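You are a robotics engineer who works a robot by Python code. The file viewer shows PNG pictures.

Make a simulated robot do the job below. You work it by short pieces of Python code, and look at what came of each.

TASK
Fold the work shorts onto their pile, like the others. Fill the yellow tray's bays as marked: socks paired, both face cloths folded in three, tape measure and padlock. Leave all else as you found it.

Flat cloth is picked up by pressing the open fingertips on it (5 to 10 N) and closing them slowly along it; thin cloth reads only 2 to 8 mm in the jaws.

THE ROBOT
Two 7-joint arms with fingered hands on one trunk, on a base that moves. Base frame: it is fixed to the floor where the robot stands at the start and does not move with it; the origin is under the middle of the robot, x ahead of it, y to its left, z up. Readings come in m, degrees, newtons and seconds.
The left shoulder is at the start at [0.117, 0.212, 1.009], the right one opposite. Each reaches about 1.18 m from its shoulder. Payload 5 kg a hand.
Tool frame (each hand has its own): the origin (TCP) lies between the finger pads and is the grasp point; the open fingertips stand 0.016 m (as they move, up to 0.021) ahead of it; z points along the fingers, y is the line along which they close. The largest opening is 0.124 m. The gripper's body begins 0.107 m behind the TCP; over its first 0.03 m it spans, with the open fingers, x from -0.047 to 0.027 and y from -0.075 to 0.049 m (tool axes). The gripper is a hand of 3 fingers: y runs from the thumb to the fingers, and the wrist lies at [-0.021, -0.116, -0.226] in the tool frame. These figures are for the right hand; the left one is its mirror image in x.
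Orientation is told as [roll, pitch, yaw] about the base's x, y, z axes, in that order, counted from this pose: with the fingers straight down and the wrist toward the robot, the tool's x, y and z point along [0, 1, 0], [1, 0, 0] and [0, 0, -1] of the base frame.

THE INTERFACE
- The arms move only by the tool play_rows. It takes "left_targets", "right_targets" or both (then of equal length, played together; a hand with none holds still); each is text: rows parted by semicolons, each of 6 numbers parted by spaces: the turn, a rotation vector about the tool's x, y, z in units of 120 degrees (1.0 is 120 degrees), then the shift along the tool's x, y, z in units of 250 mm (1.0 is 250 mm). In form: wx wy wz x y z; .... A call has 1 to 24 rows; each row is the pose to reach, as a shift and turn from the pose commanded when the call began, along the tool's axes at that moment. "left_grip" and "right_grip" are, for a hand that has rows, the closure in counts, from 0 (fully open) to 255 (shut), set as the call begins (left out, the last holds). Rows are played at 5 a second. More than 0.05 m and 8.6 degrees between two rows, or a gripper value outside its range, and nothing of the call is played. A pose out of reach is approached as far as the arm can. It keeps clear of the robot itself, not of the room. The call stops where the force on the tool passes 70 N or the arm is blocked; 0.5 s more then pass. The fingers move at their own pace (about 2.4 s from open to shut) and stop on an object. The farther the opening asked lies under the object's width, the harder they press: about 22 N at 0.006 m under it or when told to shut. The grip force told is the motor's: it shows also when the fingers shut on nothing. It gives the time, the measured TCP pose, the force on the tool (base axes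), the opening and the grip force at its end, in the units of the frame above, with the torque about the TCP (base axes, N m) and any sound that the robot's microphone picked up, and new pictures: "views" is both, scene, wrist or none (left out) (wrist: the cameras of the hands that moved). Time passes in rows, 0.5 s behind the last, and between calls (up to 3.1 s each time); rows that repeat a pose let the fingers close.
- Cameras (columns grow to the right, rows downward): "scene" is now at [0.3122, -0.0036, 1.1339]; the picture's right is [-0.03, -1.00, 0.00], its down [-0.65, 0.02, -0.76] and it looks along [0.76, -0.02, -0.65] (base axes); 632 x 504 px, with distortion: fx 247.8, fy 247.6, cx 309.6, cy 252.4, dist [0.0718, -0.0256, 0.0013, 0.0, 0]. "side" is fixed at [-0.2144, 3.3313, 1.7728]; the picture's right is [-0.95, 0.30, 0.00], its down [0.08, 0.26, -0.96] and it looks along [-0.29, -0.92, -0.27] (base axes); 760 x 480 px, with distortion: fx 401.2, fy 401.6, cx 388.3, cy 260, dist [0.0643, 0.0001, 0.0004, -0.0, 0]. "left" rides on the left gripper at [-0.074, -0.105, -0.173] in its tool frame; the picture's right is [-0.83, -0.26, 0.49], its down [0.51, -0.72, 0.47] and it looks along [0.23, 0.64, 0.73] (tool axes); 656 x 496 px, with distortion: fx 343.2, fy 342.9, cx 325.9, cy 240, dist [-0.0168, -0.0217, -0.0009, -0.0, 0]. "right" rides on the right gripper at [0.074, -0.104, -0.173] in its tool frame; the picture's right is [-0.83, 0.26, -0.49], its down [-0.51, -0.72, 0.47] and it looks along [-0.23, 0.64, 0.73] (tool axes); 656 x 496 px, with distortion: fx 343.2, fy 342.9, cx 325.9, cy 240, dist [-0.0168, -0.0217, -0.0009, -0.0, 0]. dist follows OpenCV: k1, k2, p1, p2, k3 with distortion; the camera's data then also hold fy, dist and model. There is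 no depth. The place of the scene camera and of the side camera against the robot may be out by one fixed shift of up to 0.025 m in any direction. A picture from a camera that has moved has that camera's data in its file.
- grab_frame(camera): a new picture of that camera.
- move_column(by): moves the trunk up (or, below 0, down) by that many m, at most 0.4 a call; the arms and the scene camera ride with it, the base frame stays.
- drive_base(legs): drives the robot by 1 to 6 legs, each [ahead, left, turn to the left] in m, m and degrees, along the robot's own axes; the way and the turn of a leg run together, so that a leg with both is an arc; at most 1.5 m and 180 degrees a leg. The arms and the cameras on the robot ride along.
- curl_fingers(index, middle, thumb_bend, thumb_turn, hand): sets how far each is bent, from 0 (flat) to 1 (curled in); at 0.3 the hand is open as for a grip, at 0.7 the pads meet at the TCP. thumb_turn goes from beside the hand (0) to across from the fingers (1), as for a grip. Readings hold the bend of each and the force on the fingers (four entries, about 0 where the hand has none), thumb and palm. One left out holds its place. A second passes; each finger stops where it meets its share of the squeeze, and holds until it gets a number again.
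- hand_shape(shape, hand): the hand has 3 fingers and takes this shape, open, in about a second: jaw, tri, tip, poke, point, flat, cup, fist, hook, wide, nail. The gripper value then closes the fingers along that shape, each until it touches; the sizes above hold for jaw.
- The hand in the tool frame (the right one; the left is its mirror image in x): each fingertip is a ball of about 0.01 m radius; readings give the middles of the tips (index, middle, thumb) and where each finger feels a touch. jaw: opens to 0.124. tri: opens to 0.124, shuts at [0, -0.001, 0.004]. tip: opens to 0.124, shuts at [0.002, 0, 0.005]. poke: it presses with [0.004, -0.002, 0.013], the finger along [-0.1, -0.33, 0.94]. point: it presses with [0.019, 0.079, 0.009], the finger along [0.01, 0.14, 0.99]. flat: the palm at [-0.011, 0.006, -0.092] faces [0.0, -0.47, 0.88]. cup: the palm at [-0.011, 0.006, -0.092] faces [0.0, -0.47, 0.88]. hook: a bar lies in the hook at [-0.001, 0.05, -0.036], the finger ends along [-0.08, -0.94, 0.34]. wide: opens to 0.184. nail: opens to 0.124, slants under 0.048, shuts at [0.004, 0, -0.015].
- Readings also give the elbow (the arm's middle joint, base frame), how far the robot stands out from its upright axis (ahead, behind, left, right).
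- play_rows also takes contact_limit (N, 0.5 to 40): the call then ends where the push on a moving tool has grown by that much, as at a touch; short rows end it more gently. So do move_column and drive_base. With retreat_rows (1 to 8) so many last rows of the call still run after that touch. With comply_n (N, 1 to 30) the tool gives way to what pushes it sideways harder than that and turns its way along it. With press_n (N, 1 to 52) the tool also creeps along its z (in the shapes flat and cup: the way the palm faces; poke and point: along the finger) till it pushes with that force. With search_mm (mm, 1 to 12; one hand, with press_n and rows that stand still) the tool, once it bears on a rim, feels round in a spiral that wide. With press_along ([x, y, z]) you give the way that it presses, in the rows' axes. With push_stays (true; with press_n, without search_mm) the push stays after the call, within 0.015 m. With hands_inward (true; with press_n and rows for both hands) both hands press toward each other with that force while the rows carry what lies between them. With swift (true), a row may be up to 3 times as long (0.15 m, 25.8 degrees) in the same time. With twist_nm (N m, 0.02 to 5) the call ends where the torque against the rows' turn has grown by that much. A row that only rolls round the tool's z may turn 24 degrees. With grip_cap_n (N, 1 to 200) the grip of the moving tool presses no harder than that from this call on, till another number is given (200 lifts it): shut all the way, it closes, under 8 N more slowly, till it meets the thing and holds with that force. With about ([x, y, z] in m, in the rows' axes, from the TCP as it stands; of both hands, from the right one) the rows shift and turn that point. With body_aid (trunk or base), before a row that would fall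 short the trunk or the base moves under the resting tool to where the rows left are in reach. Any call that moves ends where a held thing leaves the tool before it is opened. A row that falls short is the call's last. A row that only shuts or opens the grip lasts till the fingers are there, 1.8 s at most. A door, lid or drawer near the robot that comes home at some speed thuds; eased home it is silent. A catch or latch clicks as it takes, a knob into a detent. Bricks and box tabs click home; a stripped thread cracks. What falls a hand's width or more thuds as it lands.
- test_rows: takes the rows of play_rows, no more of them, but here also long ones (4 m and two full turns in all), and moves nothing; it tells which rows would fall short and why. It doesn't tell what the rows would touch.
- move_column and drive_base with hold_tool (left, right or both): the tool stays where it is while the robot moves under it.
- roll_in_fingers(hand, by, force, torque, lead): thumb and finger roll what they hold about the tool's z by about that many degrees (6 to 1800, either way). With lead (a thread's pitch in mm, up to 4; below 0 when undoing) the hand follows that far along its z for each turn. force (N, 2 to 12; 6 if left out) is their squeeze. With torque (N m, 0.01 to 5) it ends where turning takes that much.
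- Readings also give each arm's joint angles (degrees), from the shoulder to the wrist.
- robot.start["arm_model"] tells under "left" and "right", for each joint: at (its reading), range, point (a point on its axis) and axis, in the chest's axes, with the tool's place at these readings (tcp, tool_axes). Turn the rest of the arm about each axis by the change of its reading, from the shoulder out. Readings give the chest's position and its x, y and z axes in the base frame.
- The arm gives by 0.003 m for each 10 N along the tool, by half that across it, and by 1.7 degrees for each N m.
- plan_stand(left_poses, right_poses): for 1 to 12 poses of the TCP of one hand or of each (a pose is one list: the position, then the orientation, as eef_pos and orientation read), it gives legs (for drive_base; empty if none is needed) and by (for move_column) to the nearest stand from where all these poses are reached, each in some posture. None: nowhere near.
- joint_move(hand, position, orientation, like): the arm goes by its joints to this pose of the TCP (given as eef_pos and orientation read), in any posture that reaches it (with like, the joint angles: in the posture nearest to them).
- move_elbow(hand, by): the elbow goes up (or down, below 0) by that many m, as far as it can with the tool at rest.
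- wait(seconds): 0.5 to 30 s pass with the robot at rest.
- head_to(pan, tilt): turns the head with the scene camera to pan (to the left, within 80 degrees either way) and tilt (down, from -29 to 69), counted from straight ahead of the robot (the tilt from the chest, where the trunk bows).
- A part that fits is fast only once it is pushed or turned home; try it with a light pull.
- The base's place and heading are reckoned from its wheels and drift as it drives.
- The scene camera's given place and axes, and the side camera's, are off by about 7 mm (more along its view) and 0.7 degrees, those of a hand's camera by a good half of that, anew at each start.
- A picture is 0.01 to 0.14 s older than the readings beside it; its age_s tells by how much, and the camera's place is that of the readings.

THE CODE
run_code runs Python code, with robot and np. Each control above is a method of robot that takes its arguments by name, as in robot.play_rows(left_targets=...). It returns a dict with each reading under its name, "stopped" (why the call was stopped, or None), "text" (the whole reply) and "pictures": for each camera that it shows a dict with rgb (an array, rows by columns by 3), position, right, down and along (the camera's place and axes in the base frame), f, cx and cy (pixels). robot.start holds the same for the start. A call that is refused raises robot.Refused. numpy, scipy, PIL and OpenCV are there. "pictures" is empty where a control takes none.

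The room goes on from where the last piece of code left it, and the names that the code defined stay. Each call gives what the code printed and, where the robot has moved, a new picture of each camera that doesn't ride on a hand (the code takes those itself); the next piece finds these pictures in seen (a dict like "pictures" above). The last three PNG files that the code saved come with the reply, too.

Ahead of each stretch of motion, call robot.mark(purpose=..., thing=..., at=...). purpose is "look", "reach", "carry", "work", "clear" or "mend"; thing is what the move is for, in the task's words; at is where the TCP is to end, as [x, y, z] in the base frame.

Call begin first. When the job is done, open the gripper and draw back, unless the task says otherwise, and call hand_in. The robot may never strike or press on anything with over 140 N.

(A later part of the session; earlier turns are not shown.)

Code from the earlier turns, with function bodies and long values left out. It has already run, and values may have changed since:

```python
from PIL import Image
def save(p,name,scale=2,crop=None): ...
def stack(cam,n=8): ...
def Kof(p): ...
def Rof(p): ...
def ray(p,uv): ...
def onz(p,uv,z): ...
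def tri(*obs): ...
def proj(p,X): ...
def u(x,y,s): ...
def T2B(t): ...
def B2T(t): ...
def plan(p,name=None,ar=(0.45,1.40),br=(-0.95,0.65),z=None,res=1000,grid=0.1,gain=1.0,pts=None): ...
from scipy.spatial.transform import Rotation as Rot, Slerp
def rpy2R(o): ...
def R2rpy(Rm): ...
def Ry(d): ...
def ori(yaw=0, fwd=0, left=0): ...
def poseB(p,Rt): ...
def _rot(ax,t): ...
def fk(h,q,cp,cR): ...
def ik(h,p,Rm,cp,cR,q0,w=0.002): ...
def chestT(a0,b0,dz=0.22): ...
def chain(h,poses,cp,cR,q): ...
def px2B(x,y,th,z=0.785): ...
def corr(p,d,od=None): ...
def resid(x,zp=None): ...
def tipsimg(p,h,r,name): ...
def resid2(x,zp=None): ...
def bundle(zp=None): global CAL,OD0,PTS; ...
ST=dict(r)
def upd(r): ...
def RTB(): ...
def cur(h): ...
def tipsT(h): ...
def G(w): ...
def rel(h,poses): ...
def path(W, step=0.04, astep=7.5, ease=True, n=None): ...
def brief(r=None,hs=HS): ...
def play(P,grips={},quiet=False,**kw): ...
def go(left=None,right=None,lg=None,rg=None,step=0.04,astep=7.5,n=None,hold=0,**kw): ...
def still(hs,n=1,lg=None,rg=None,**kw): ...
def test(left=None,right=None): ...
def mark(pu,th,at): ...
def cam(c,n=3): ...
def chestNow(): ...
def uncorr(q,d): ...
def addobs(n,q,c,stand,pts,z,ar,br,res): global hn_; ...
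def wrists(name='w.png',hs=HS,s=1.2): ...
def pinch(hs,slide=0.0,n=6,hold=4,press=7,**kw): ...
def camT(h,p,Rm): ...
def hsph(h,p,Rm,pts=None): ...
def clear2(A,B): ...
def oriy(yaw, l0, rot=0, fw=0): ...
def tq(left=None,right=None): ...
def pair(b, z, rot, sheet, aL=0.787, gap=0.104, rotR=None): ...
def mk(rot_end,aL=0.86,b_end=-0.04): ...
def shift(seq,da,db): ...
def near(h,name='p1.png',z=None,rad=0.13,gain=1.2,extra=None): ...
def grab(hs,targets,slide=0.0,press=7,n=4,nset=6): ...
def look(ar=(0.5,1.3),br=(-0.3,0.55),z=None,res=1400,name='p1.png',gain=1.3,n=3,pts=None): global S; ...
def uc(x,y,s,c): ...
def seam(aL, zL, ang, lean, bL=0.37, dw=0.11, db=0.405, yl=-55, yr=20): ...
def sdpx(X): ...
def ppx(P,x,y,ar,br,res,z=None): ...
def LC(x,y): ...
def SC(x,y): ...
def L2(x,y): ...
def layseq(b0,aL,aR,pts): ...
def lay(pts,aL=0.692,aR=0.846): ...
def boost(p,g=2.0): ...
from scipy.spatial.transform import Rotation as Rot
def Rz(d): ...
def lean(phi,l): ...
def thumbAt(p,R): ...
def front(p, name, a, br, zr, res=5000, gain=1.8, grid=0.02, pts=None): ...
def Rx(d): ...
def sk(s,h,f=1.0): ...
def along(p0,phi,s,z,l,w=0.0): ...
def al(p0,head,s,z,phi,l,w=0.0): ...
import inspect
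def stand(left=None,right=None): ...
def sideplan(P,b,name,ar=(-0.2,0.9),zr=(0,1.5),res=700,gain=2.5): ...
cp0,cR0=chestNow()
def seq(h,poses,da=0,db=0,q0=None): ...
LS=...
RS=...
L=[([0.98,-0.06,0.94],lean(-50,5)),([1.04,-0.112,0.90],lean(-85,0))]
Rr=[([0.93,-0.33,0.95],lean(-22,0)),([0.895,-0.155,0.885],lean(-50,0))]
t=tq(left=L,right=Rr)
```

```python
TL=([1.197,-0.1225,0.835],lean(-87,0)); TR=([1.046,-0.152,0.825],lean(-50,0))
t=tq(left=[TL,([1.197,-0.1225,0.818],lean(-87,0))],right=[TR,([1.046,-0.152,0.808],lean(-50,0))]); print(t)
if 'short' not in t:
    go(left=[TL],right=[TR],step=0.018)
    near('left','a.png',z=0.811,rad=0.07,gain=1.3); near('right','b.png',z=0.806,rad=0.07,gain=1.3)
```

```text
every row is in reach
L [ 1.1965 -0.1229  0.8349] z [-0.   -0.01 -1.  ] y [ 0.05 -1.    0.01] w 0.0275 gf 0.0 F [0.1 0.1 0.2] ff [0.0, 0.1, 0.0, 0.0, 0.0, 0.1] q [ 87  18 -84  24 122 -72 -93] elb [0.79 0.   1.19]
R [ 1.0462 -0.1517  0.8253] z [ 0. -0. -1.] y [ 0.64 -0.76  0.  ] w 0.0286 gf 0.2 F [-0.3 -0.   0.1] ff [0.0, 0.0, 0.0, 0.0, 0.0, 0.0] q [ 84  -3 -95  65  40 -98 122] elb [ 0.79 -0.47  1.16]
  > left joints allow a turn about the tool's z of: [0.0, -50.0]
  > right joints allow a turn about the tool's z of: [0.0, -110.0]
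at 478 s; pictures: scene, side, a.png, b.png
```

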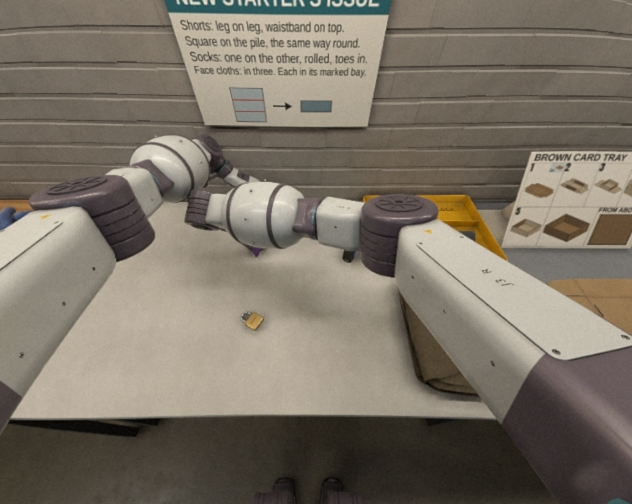

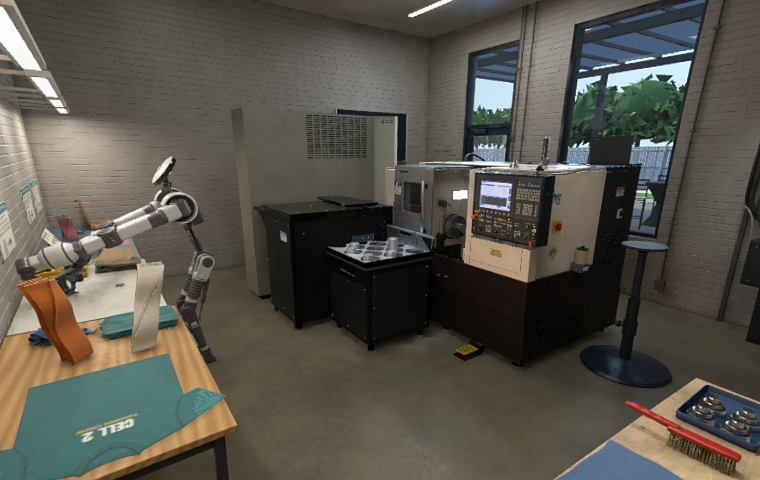

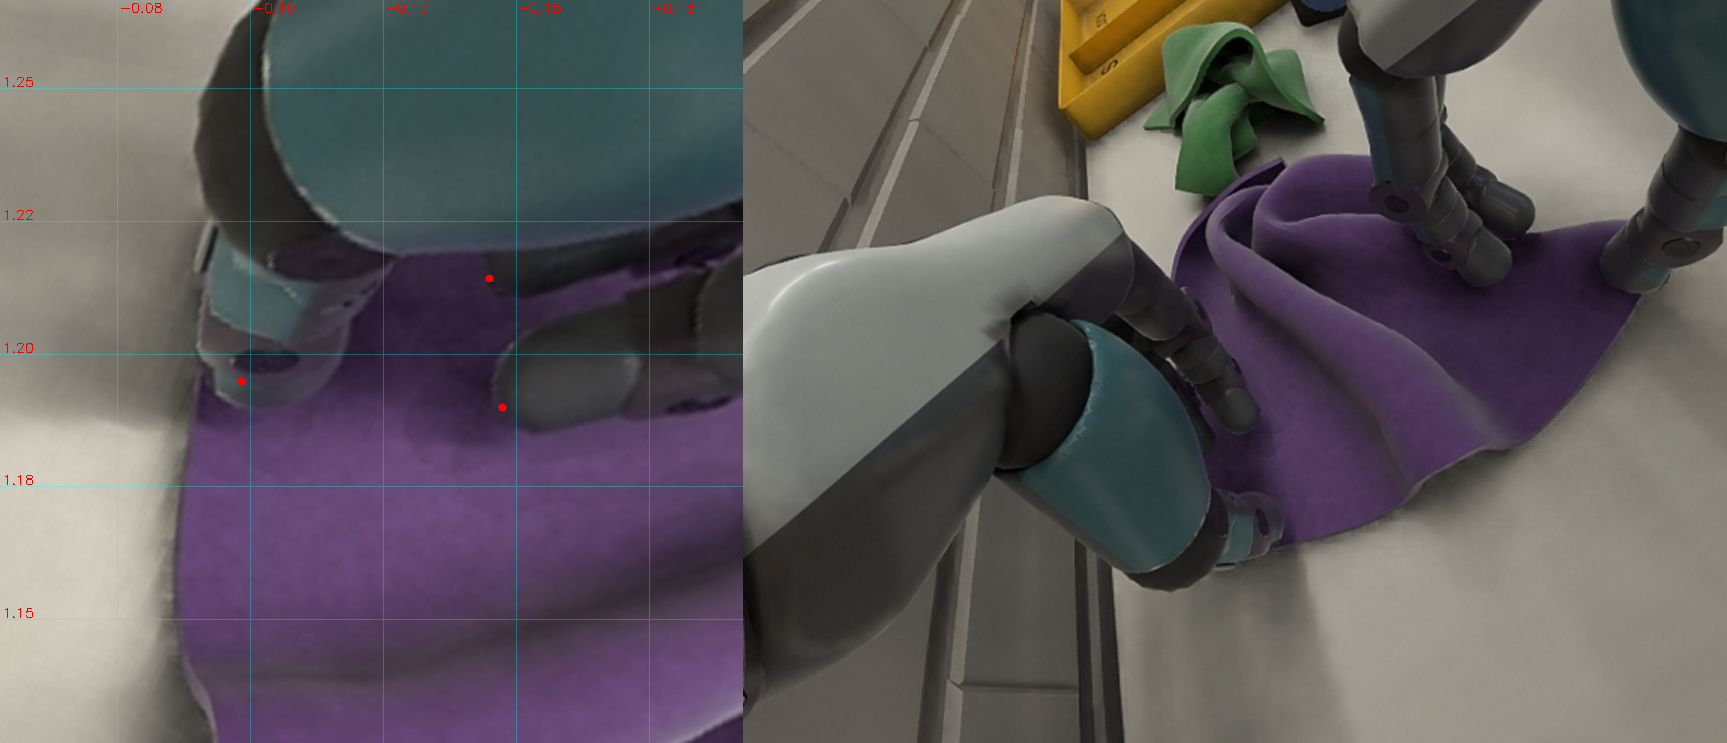

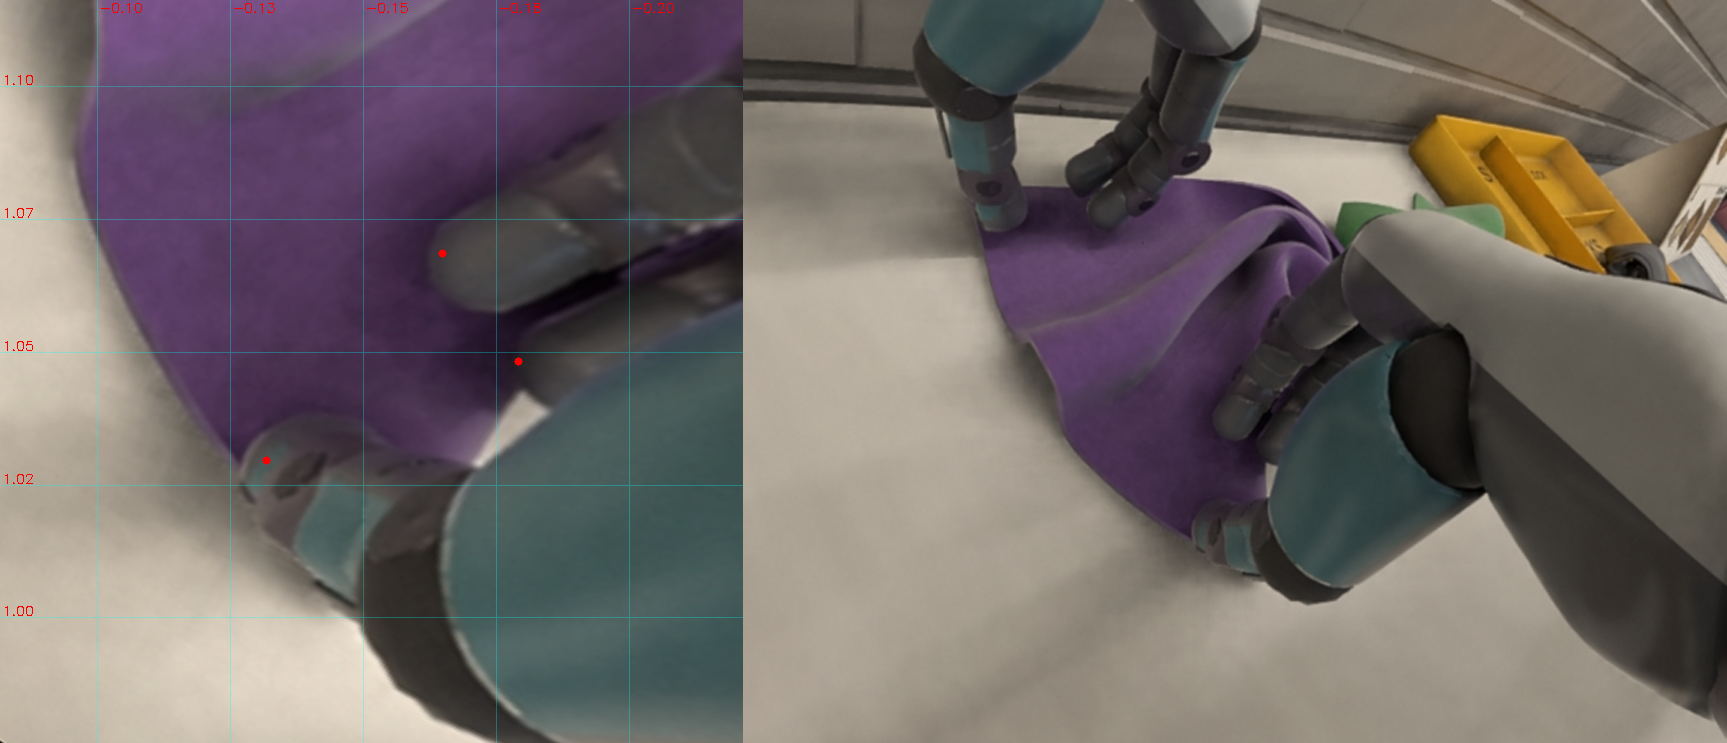

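```python
grab(['left','right'],[([1.1965,-0.1225,0.832],lean(-87,0)),([1.049,-0.151,0.821],lean(-50,0))],press=7.5)
pl,Rl=cur('left'); pr,Rr_=cur('right')
mark('work','face cloths',[1.10,-0.12,0.90])
go(left=[(pl+[-0.012,0.005,0.04],Rl)],right=[(pr+[-0.016,0,0.04],Rr_)],step=0.015)
save(boost(cam('left'),1.3),'a.png',1.5); save(boost(cam('right'),1.3),'b.png',1.5)
```

```text
contact [array([ 1.1964, -0.1227,  0.8207]), array([ 1.0489, -0.1513,  0.8144])] [7.0, 8.1]
L [ 1.1968 -0.1219  0.8214] z [ 0.01  0.   -1.  ] y [ 0.05 -1.   -0.  ] w 0.0 gf 22.0 F [ 1.6 -0.3  6.2] ff [0.0, 0.1, 0.1, 0.0, 0.0, 0.1] q [ 86  17 -83  21 121 -71 -95] elb [ 0.79 -0.01  1.18]
R [ 1.0487 -0.1509  0.814 ] z [-0.  0. -1.] y [ 0.64 -0.76 -0.01] w 0.0 gf 22.2 F [ 0.4 -0.   6.2] ff [0.1, 0.0, 0.0, 0.1, 0.1, 0.1] q [ 83  -4 -95  63  39 -97 122] elb [ 0.78 -0.47  1.15]
  > left_mean force: [0.63, -0.77, 7.37]
  > right_mean force: [1.16, -1.16, 7.09]
  > left joints allow a turn about the tool's z of: [0.0, 0.0]
  > right joints allow a turn about the tool's z of: [0.0, -100.0]
L [ 1.1857 -0.1173  0.8577] z [ 0.01  0.   -1.  ] y [ 0.05 -1.   -0.  ] w 0.0 gf 21.7 F [ 0.  -0.2  0.2] ff [0.0, 0.1, 0.1, 0.1, 0.0, 0.0] q [ 87  25 -83  37 119 -69 -86] elb [0.78 0.06 1.2 ]
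R [ 1.0325 -0.1502  0.8499] z [-0.  0. -1.] y [ 0.64 -0.76 -0.01] w 0.0 gf 21.8 F [-0.5 -0.5 -0.1] ff [0.1, 0.0, 0.1, 0.0, 0.0, 0.0] q [  84   -2  -93   70   40 -102  123] elb [ 0.79 -0.48  1.16]
  > left joints allow a turn about the tool's z of: [10.0, -50.0]
  > right joints allow a turn about the tool's z of: [0.0, -110.0]
at 485 s; pictures: scene, side, a.png, b.png
```

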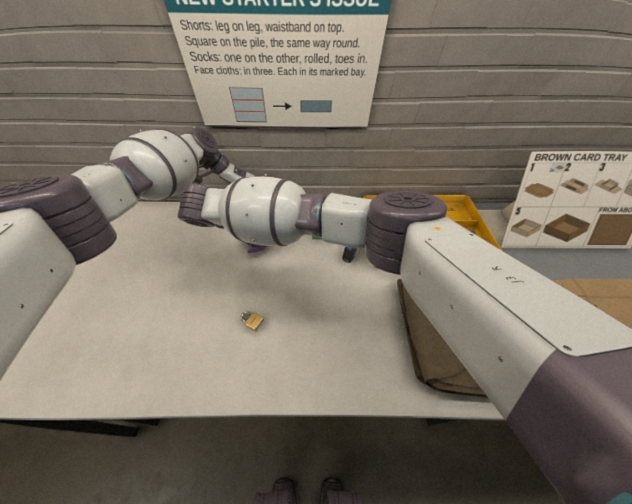

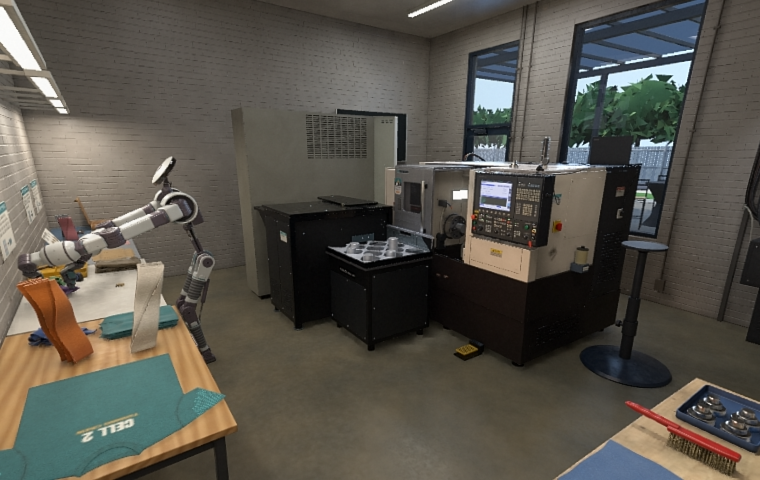

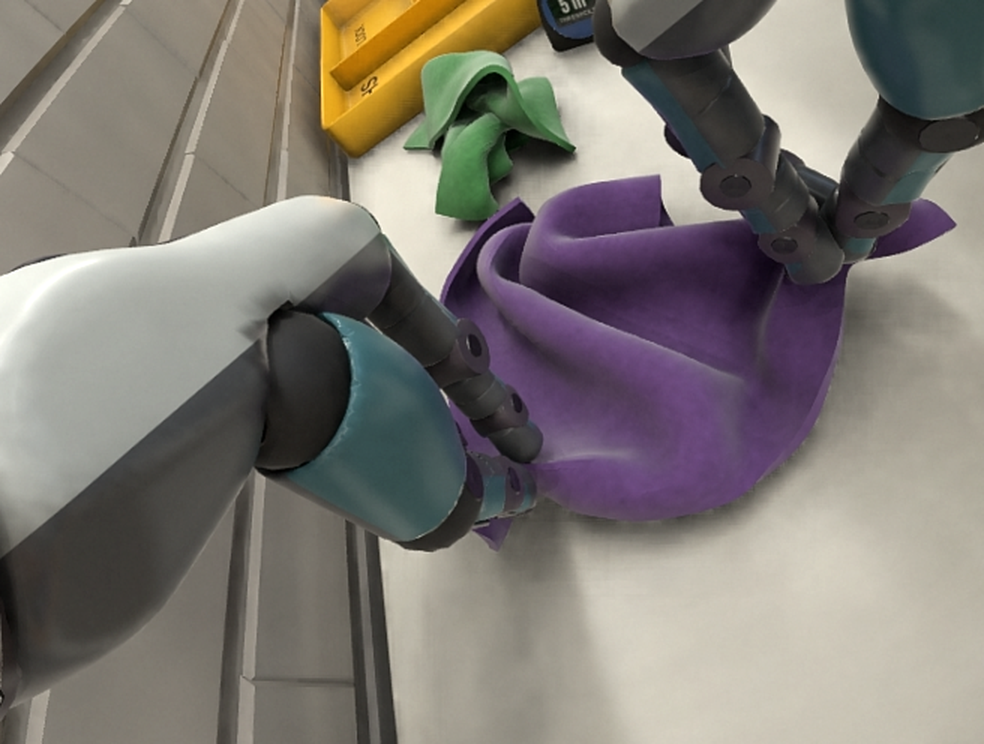

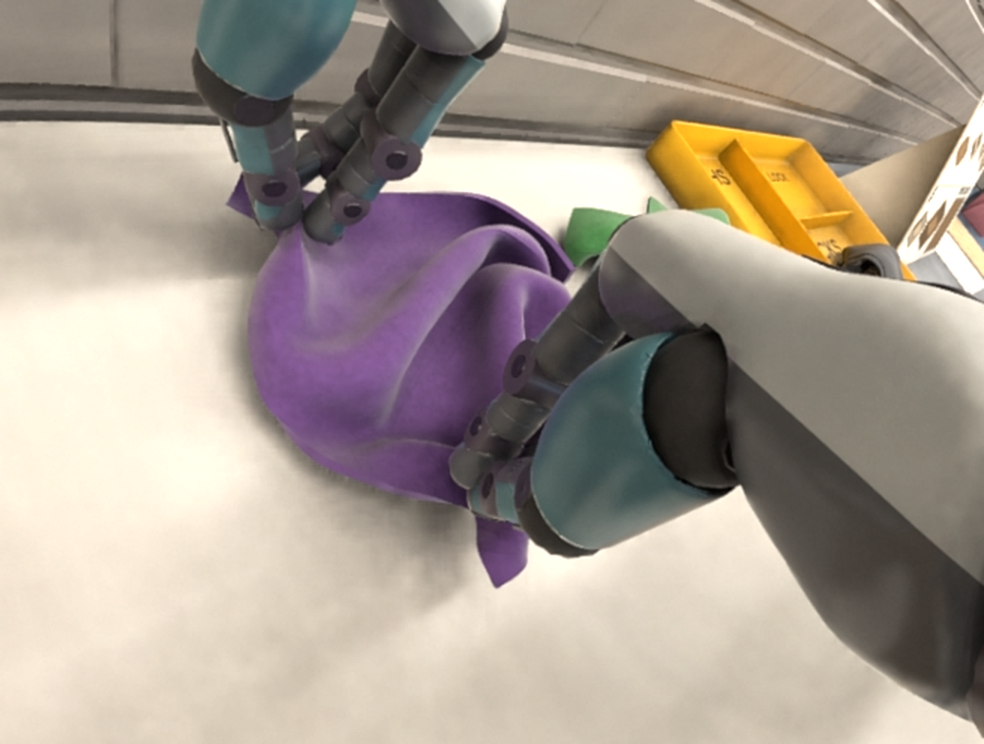

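```python
def duo(M,hd,d,yl,yr,ll=0,lr=None,dz=0.008):
    e=np.array([np.cos(np.radians(hd)),np.sin(np.radians(hd)),0]); M=np.array(M,float); lr=ll if lr is None else lr
    return (M+e*d/2+[0,0.004,dz/2],lean(yl,ll)),(M-e*d/2-[0,0.004,dz/2],lean(yr,lr))
K=[duo((1.06,-0.135,0.94),28,0.165,-70,-38),duo((0.99,-0.17,1.04),55,0.172,-43,-18),duo((0.93,-0.26,1.11),80,0.178,-18,0),duo((0.90,-0.365,1.125),90,0.18,-8,8)]
L=[k[0] for k in K]; Rr=[k[1] for k in K]
t=tq(left=L,right=Rr); print(t)
if 'short' not in t:
    mark('work','face cloths',[0.90,-0.365,1.125])
    go(left=L,right=Rr,step=0.028)
    S=cam('scene',5); save(boost(S,1.3),'a.png',2.2,crop=(100,30,560,400))
    front(S,'b.png',0.90,(-0.56,-0.18),(0.78,1.18),res=2200,gain=1.4)
    wrists('c.png',['left','right'],1.2)
```

```text
every row is in reach
L [ 0.8988 -0.271   1.1299] z [-0. -0. -1.] y [ 0.99 -0.14 -0.  ] w 0.0 gf 22.2 F [-0.4  0.2 -0.3] ff [0.0, 0.1, 0.1, 0.0, 0.1, 0.0] q [112  45 -94 130  57 -80  80] elb [0.71 0.2  1.37]
R [ 0.8991 -0.4587  1.122 ] z [ 0. -0. -1.] y [0.99 0.14 0.  ] w 0.0 gf 22.2 F [-0.   0.2 -0.3] ff [0.0, 0.1, 0.0, 0.1, 0.0, 0.1] q [102  56 -85 132  55 -80  70] elb [ 0.64 -0.91  1.32]
  > left joints allow a turn about the tool's z of: [240.0, -120.0]
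  > right joints allow a turn about the tool's z of: [100.0, -230.0]
at 491 s; pictures: scene, side, a.png, b.png, c.png
```

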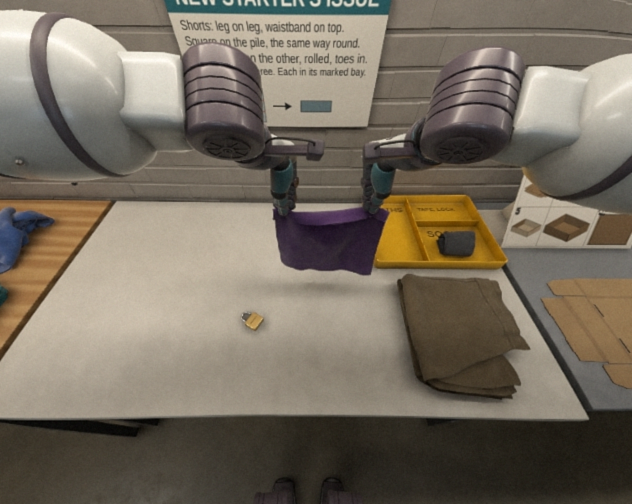

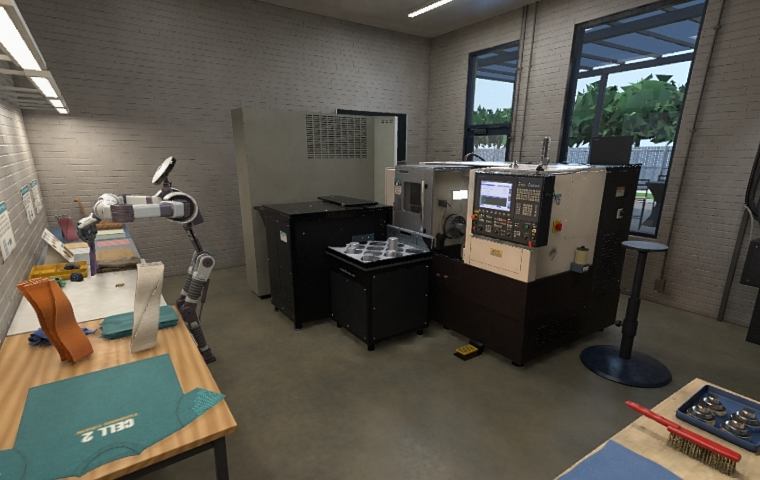

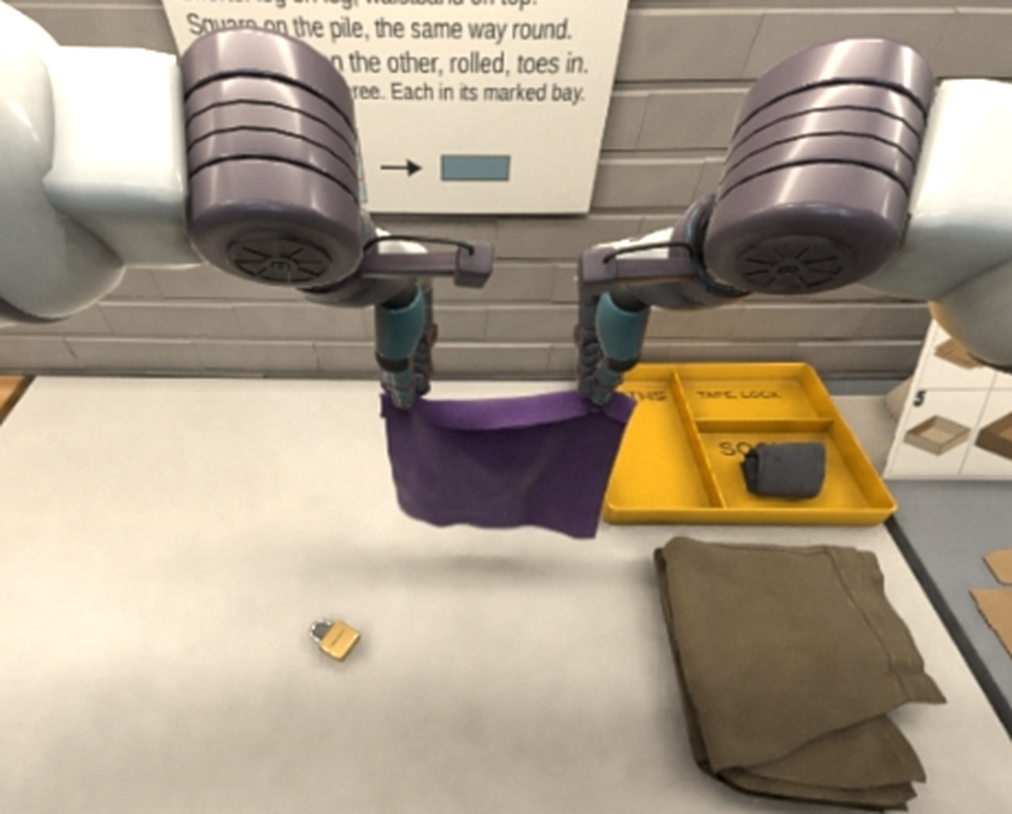

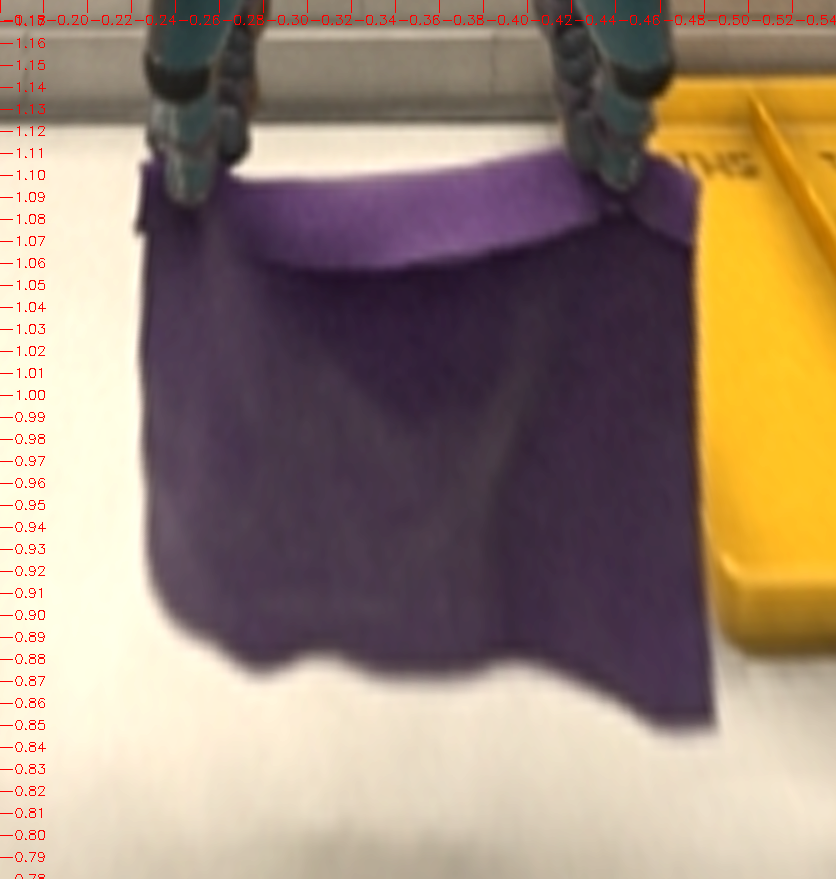

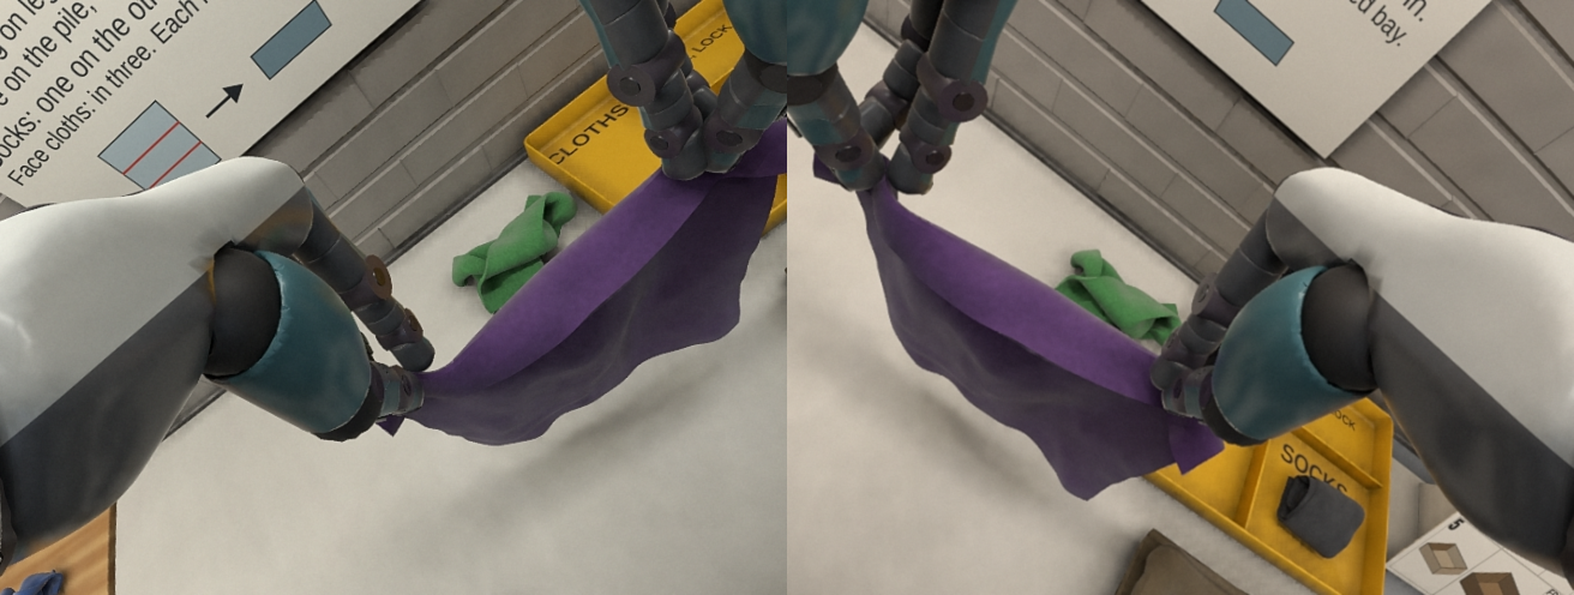

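```python
PL=cam('left',5); PR=cam('right',5)
save(boost(PR,1.6),'a.png',3,crop=(0,110,380,440))
save(boost(PL,1.6),'b.png',3,crop=(290,100,656,400))
SD=robot.grab_frame(camera='side')['pictures']['side']
sideplan(SD,-0.36,'c.png',ar=(0.7,1.15),zr=(0.75,1.2),res=1800,gain=1.8)
```

```text
at 491 s; pictures: a.png, b.png, c.png
```

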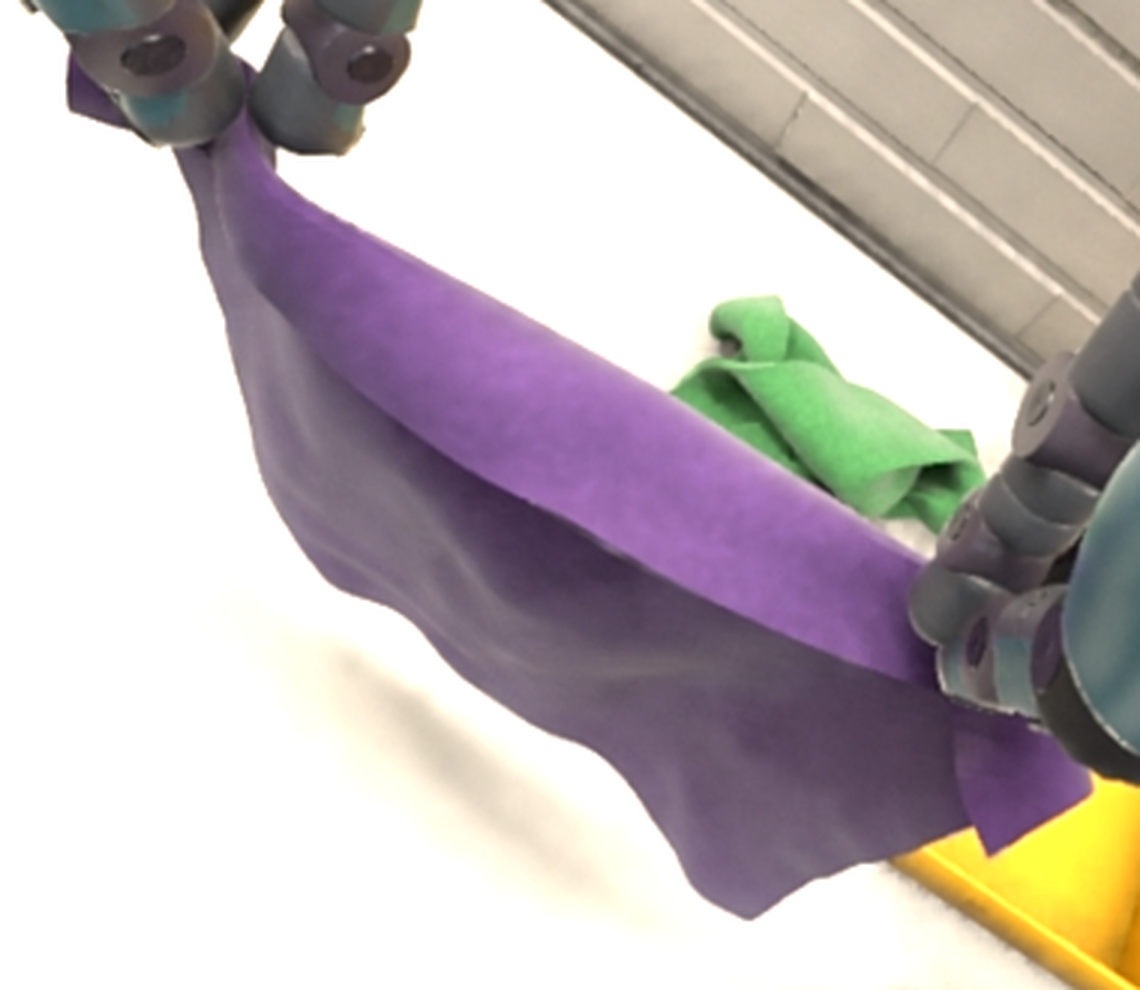

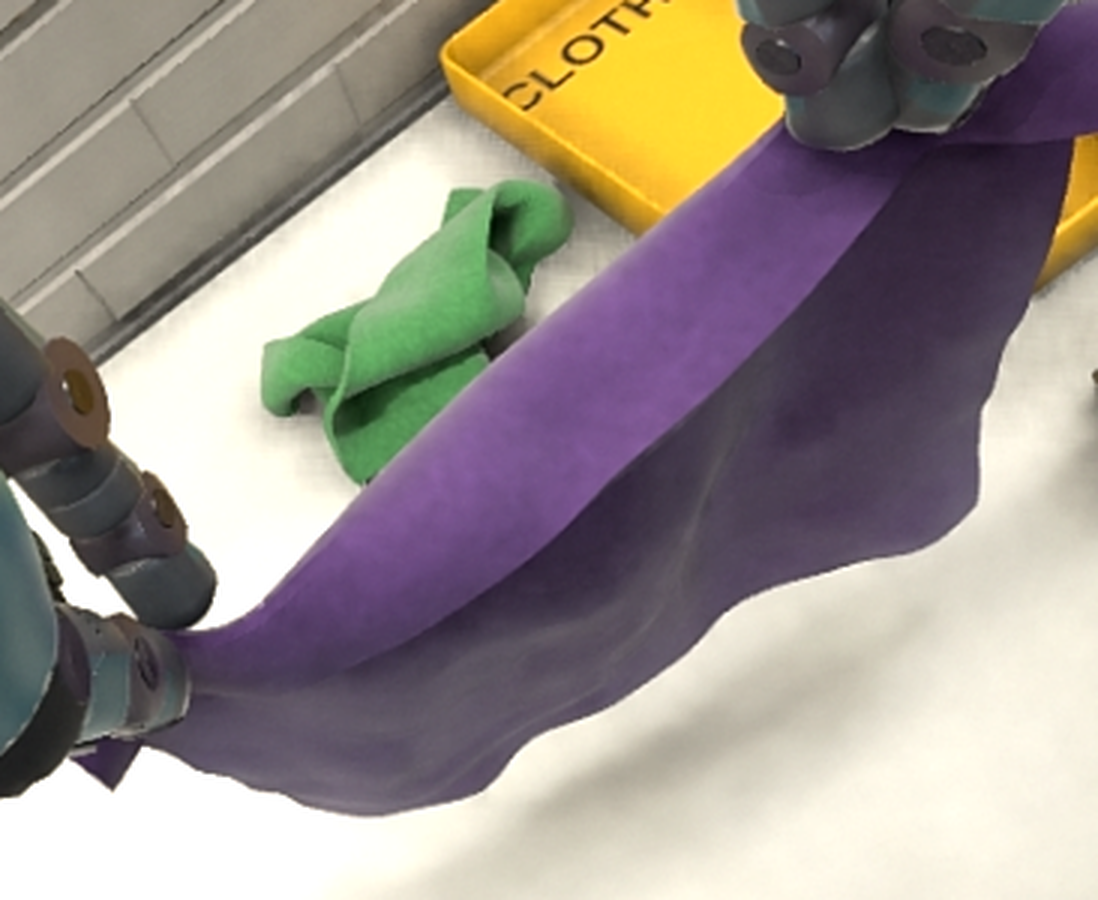

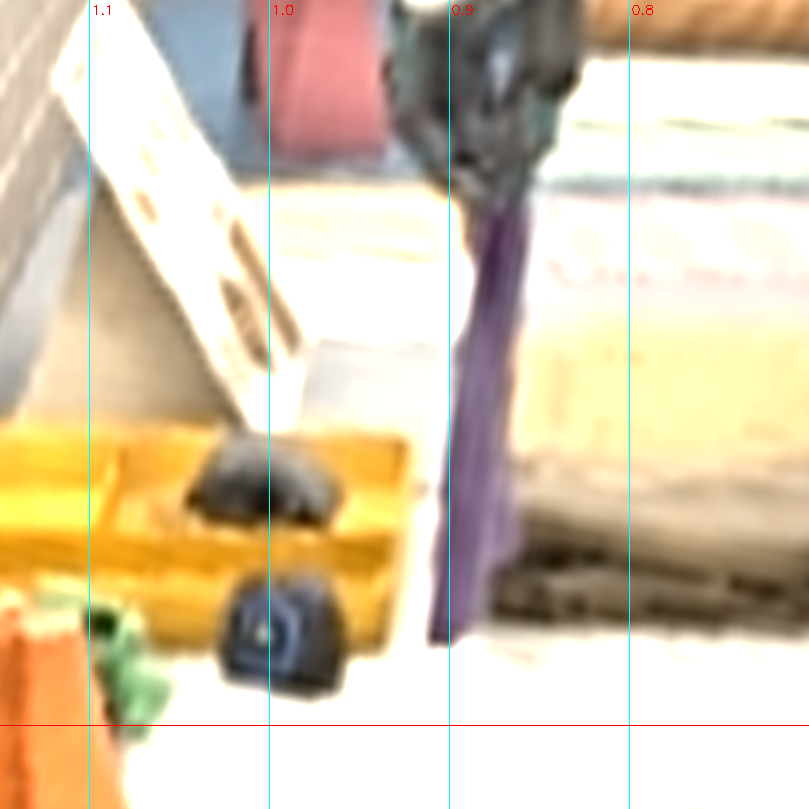

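```python
bM=-0.365
K=[duo((0.935,bM,1.085),90,0.182,-8,8),duo((0.918,bM,1.045),90,0.182,-8,8),duo((0.875,bM,1.008),90,0.182,-8,8),duo((0.80,bM,0.937),90,0.182,-8,8),duo((0.728,bM,0.876),90,0.182,-8,8)]
K2=[duo((0.755,bM,0.88),90,0.182,-6,6,-18),duo((0.80,bM,0.85),90,0.182,-4,4,-40)]
t=tq(left=[k[0] for k in K+K2],right=[k[1] for k in K+K2]); print(t)
if 'short' not in t:
    mark('work','face cloths',[0.728,bM,0.876])
    go(left=[k[0] for k in K],right=[k[1] for k in K],step=0.02)
    look(ar=(0.62,1.02),br=(-0.58,-0.15),res=2000,name='a.png',gain=1.4,pts=np.r_[tipsT('left'),tipsT('right')])
    wrists('c.png',['left','right'],1.3)
```

```text
every row is in reach
L [ 0.7288 -0.2696  0.8799] z [ 0. -0. -1.] y [ 0.99 -0.13  0.  ] w 0.0 gf 22.3 F [-0.2  0.2 -0.1] ff [0.0, 0.0, 0.1, 0.0, 0.0, 0.0] q [  87   43 -113  141   16  -86  101] elb [0.69 0.19 1.2 ]
R [ 0.727  -0.4592  0.8725] z [-0.  0. -1.] y [ 0.99  0.14 -0.  ] w 0.0 gf 22.1 F [-0.1  0.  -0.2] ff [0.0, 0.0, 0.0, 0.1, 0.0, 0.0] q [  75   59 -101  143   12  -77   88] elb [ 0.58 -0.93  1.19]
  > left joints allow a turn about the tool's z of: [80.0, -70.0]
  > right joints allow a turn about the tool's z of: [70.0, -80.0]
at 496 s; pictures: scene, side, a.png, c.png
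```

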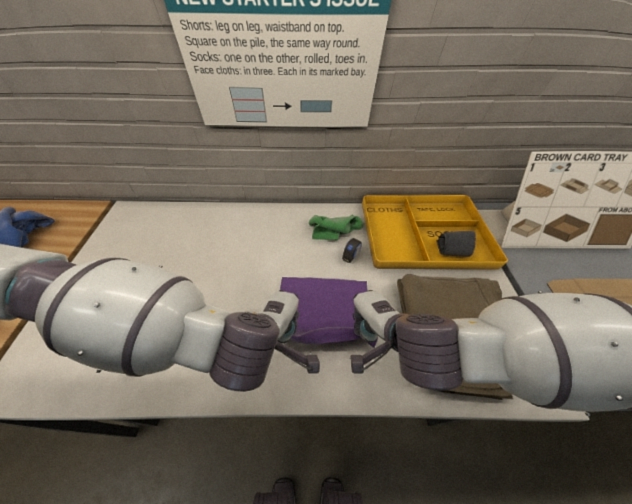

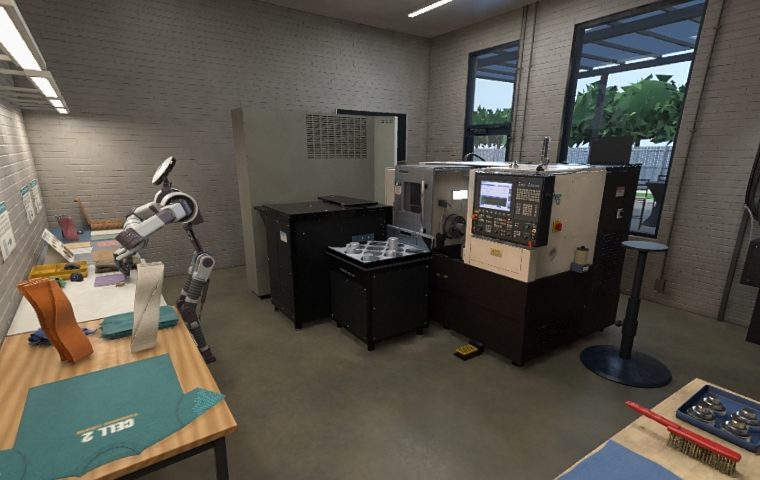

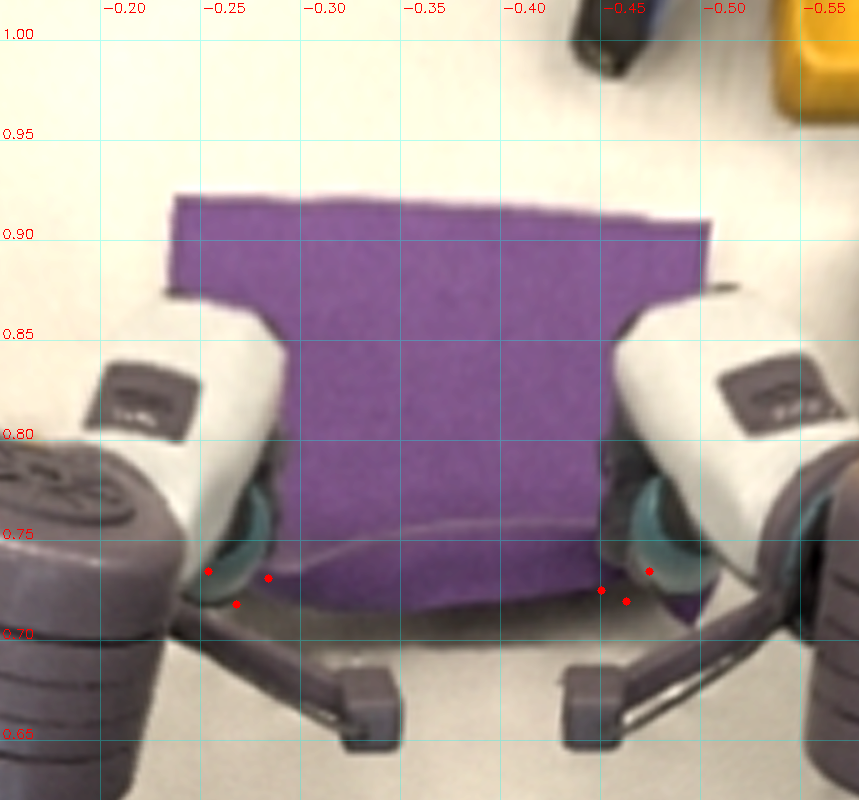

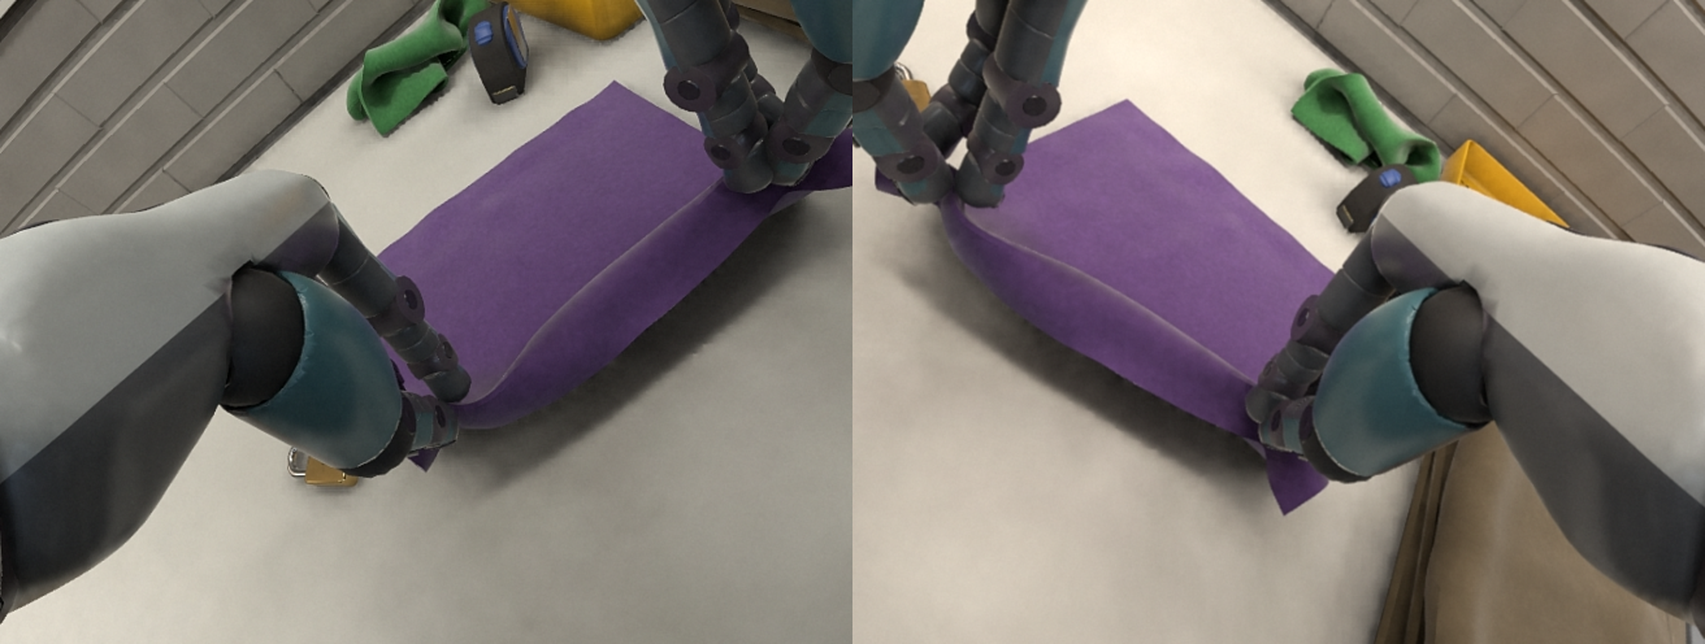

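```python
PL=cam('left',3); PR=cam('right',3)
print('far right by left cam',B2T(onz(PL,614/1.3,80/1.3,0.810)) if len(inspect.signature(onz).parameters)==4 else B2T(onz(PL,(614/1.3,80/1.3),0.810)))
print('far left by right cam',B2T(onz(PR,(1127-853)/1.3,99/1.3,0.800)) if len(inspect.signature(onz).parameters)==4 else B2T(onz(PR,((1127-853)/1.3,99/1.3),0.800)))
a=plan(PL,None,ar=(0.66,0.98),br=(-0.55,-0.2),res=2200,grid=0.025,z=0.810,gain=1.3)
b=plan(PR,None,ar=(0.66,0.98),br=(-0.55,-0.2),res=2200,grid=0.025,z=0.800,gain=1.3)
Image.fromarray(np.hstack([a,b])).save('a.png')
```

```text
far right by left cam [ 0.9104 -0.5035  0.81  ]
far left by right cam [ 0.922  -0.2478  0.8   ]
at 496 s; pictures: a.png
```

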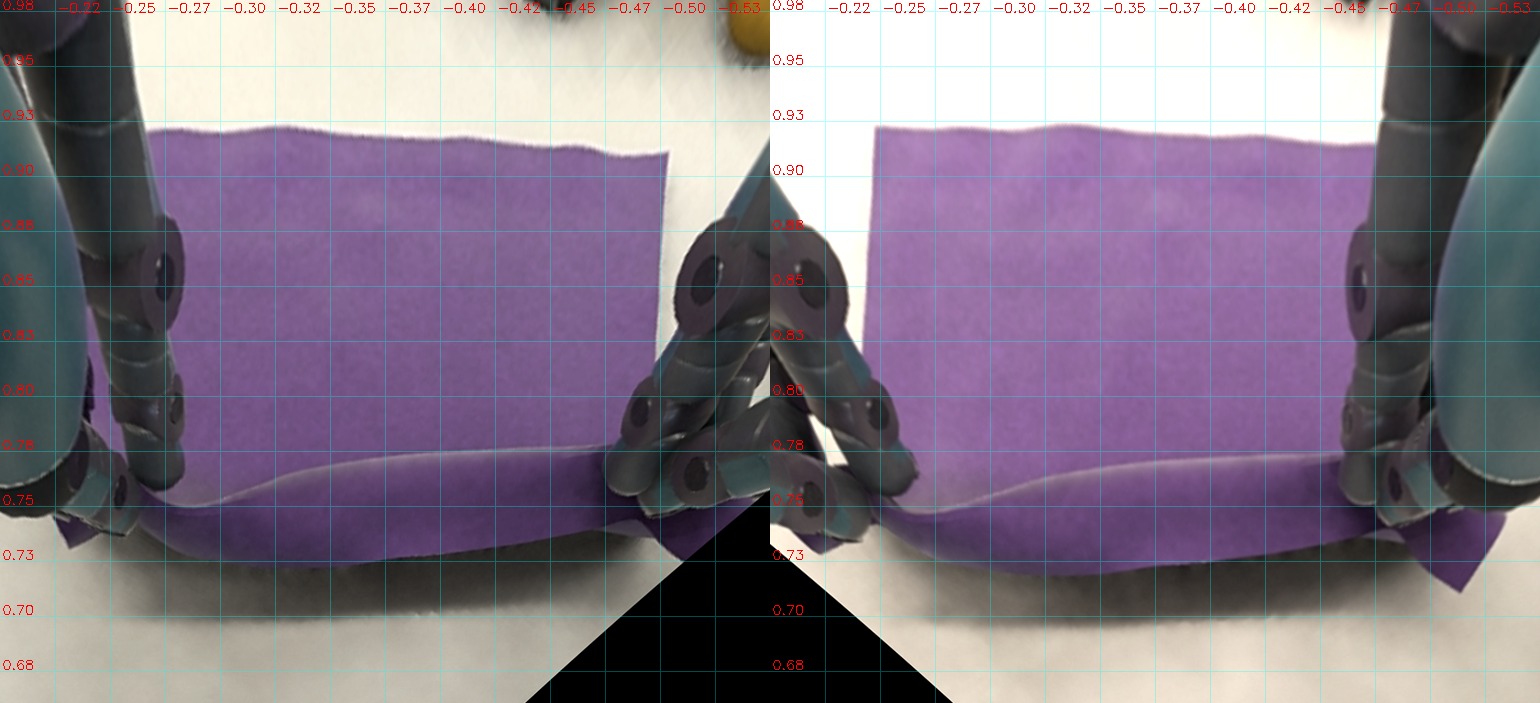

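```python
bl,br=-0.271,-0.461
L=[([0.755,bl,0.877],lean(-8,-14)),([0.785,bl-0.002,0.865],lean(-7,-30)),([0.808,bl-0.003,0.843],lean(-6,-43))]
Rr=[([0.746,br,0.868],lean(6,-14)),([0.770,br-0.002,0.856],lean(3,-30)),([0.790,br-0.003,0.833],lean(0,-43))]
L2_=[([0.84,bl-0.004,0.842],lean(-6,-43)),([0.865,bl-0.004,0.865],lean(-6,-38))]
R2_=[([0.825,br-0.004,0.832],lean(0,-43)),([0.85,br-0.004,0.855],lean(0,-38))]
t=tq(left=L+L2_,right=Rr+R2_); print(t)
if 'short' not in t:
    mark('work','face cloths',[0.80,-0.367,0.838])
    go(left=L,right=Rr,step=0.012)
    look(ar=(0.62,1.02),br=(-0.58,-0.15),res=2000,name='a.png',gain=1.4,pts=np.r_[tipsT('left'),tipsT('right')])
    wrists('c.png',['left','right'],1.3)
```

```text
every row is in reach
L [ 0.8082 -0.2742  0.8437] z [-0.68  0.07 -0.73] y [ 0.72 -0.08 -0.68] w 0.0 gf 22.6 F [-0.  -0.7  0.6] ff [0.0, 0.0, 0.0, 0.1, 0.0, 0.0] q [  92   35 -105  107   78  -74   68] elb [0.75 0.14 1.23]
R [ 0.7906 -0.4633  0.8343] z [-0.68  0.   -0.73] y [ 0.73  0.   -0.68] w 0.0 gf 22.2 F [-0.4  0.2 -0.1] ff [0.0, 0.0, 0.0, 0.0, 0.0, 0.0] q [ 84  48 -96 112  73 -77  66] elb [ 0.67 -0.87  1.2 ]
  > left joints allow a turn about the tool's z of: [210.0, -140.0]
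  > right joints allow a turn about the tool's z of: [40.0, -210.0]
at 499 s; pictures: scene, side, a.png, c.png
```

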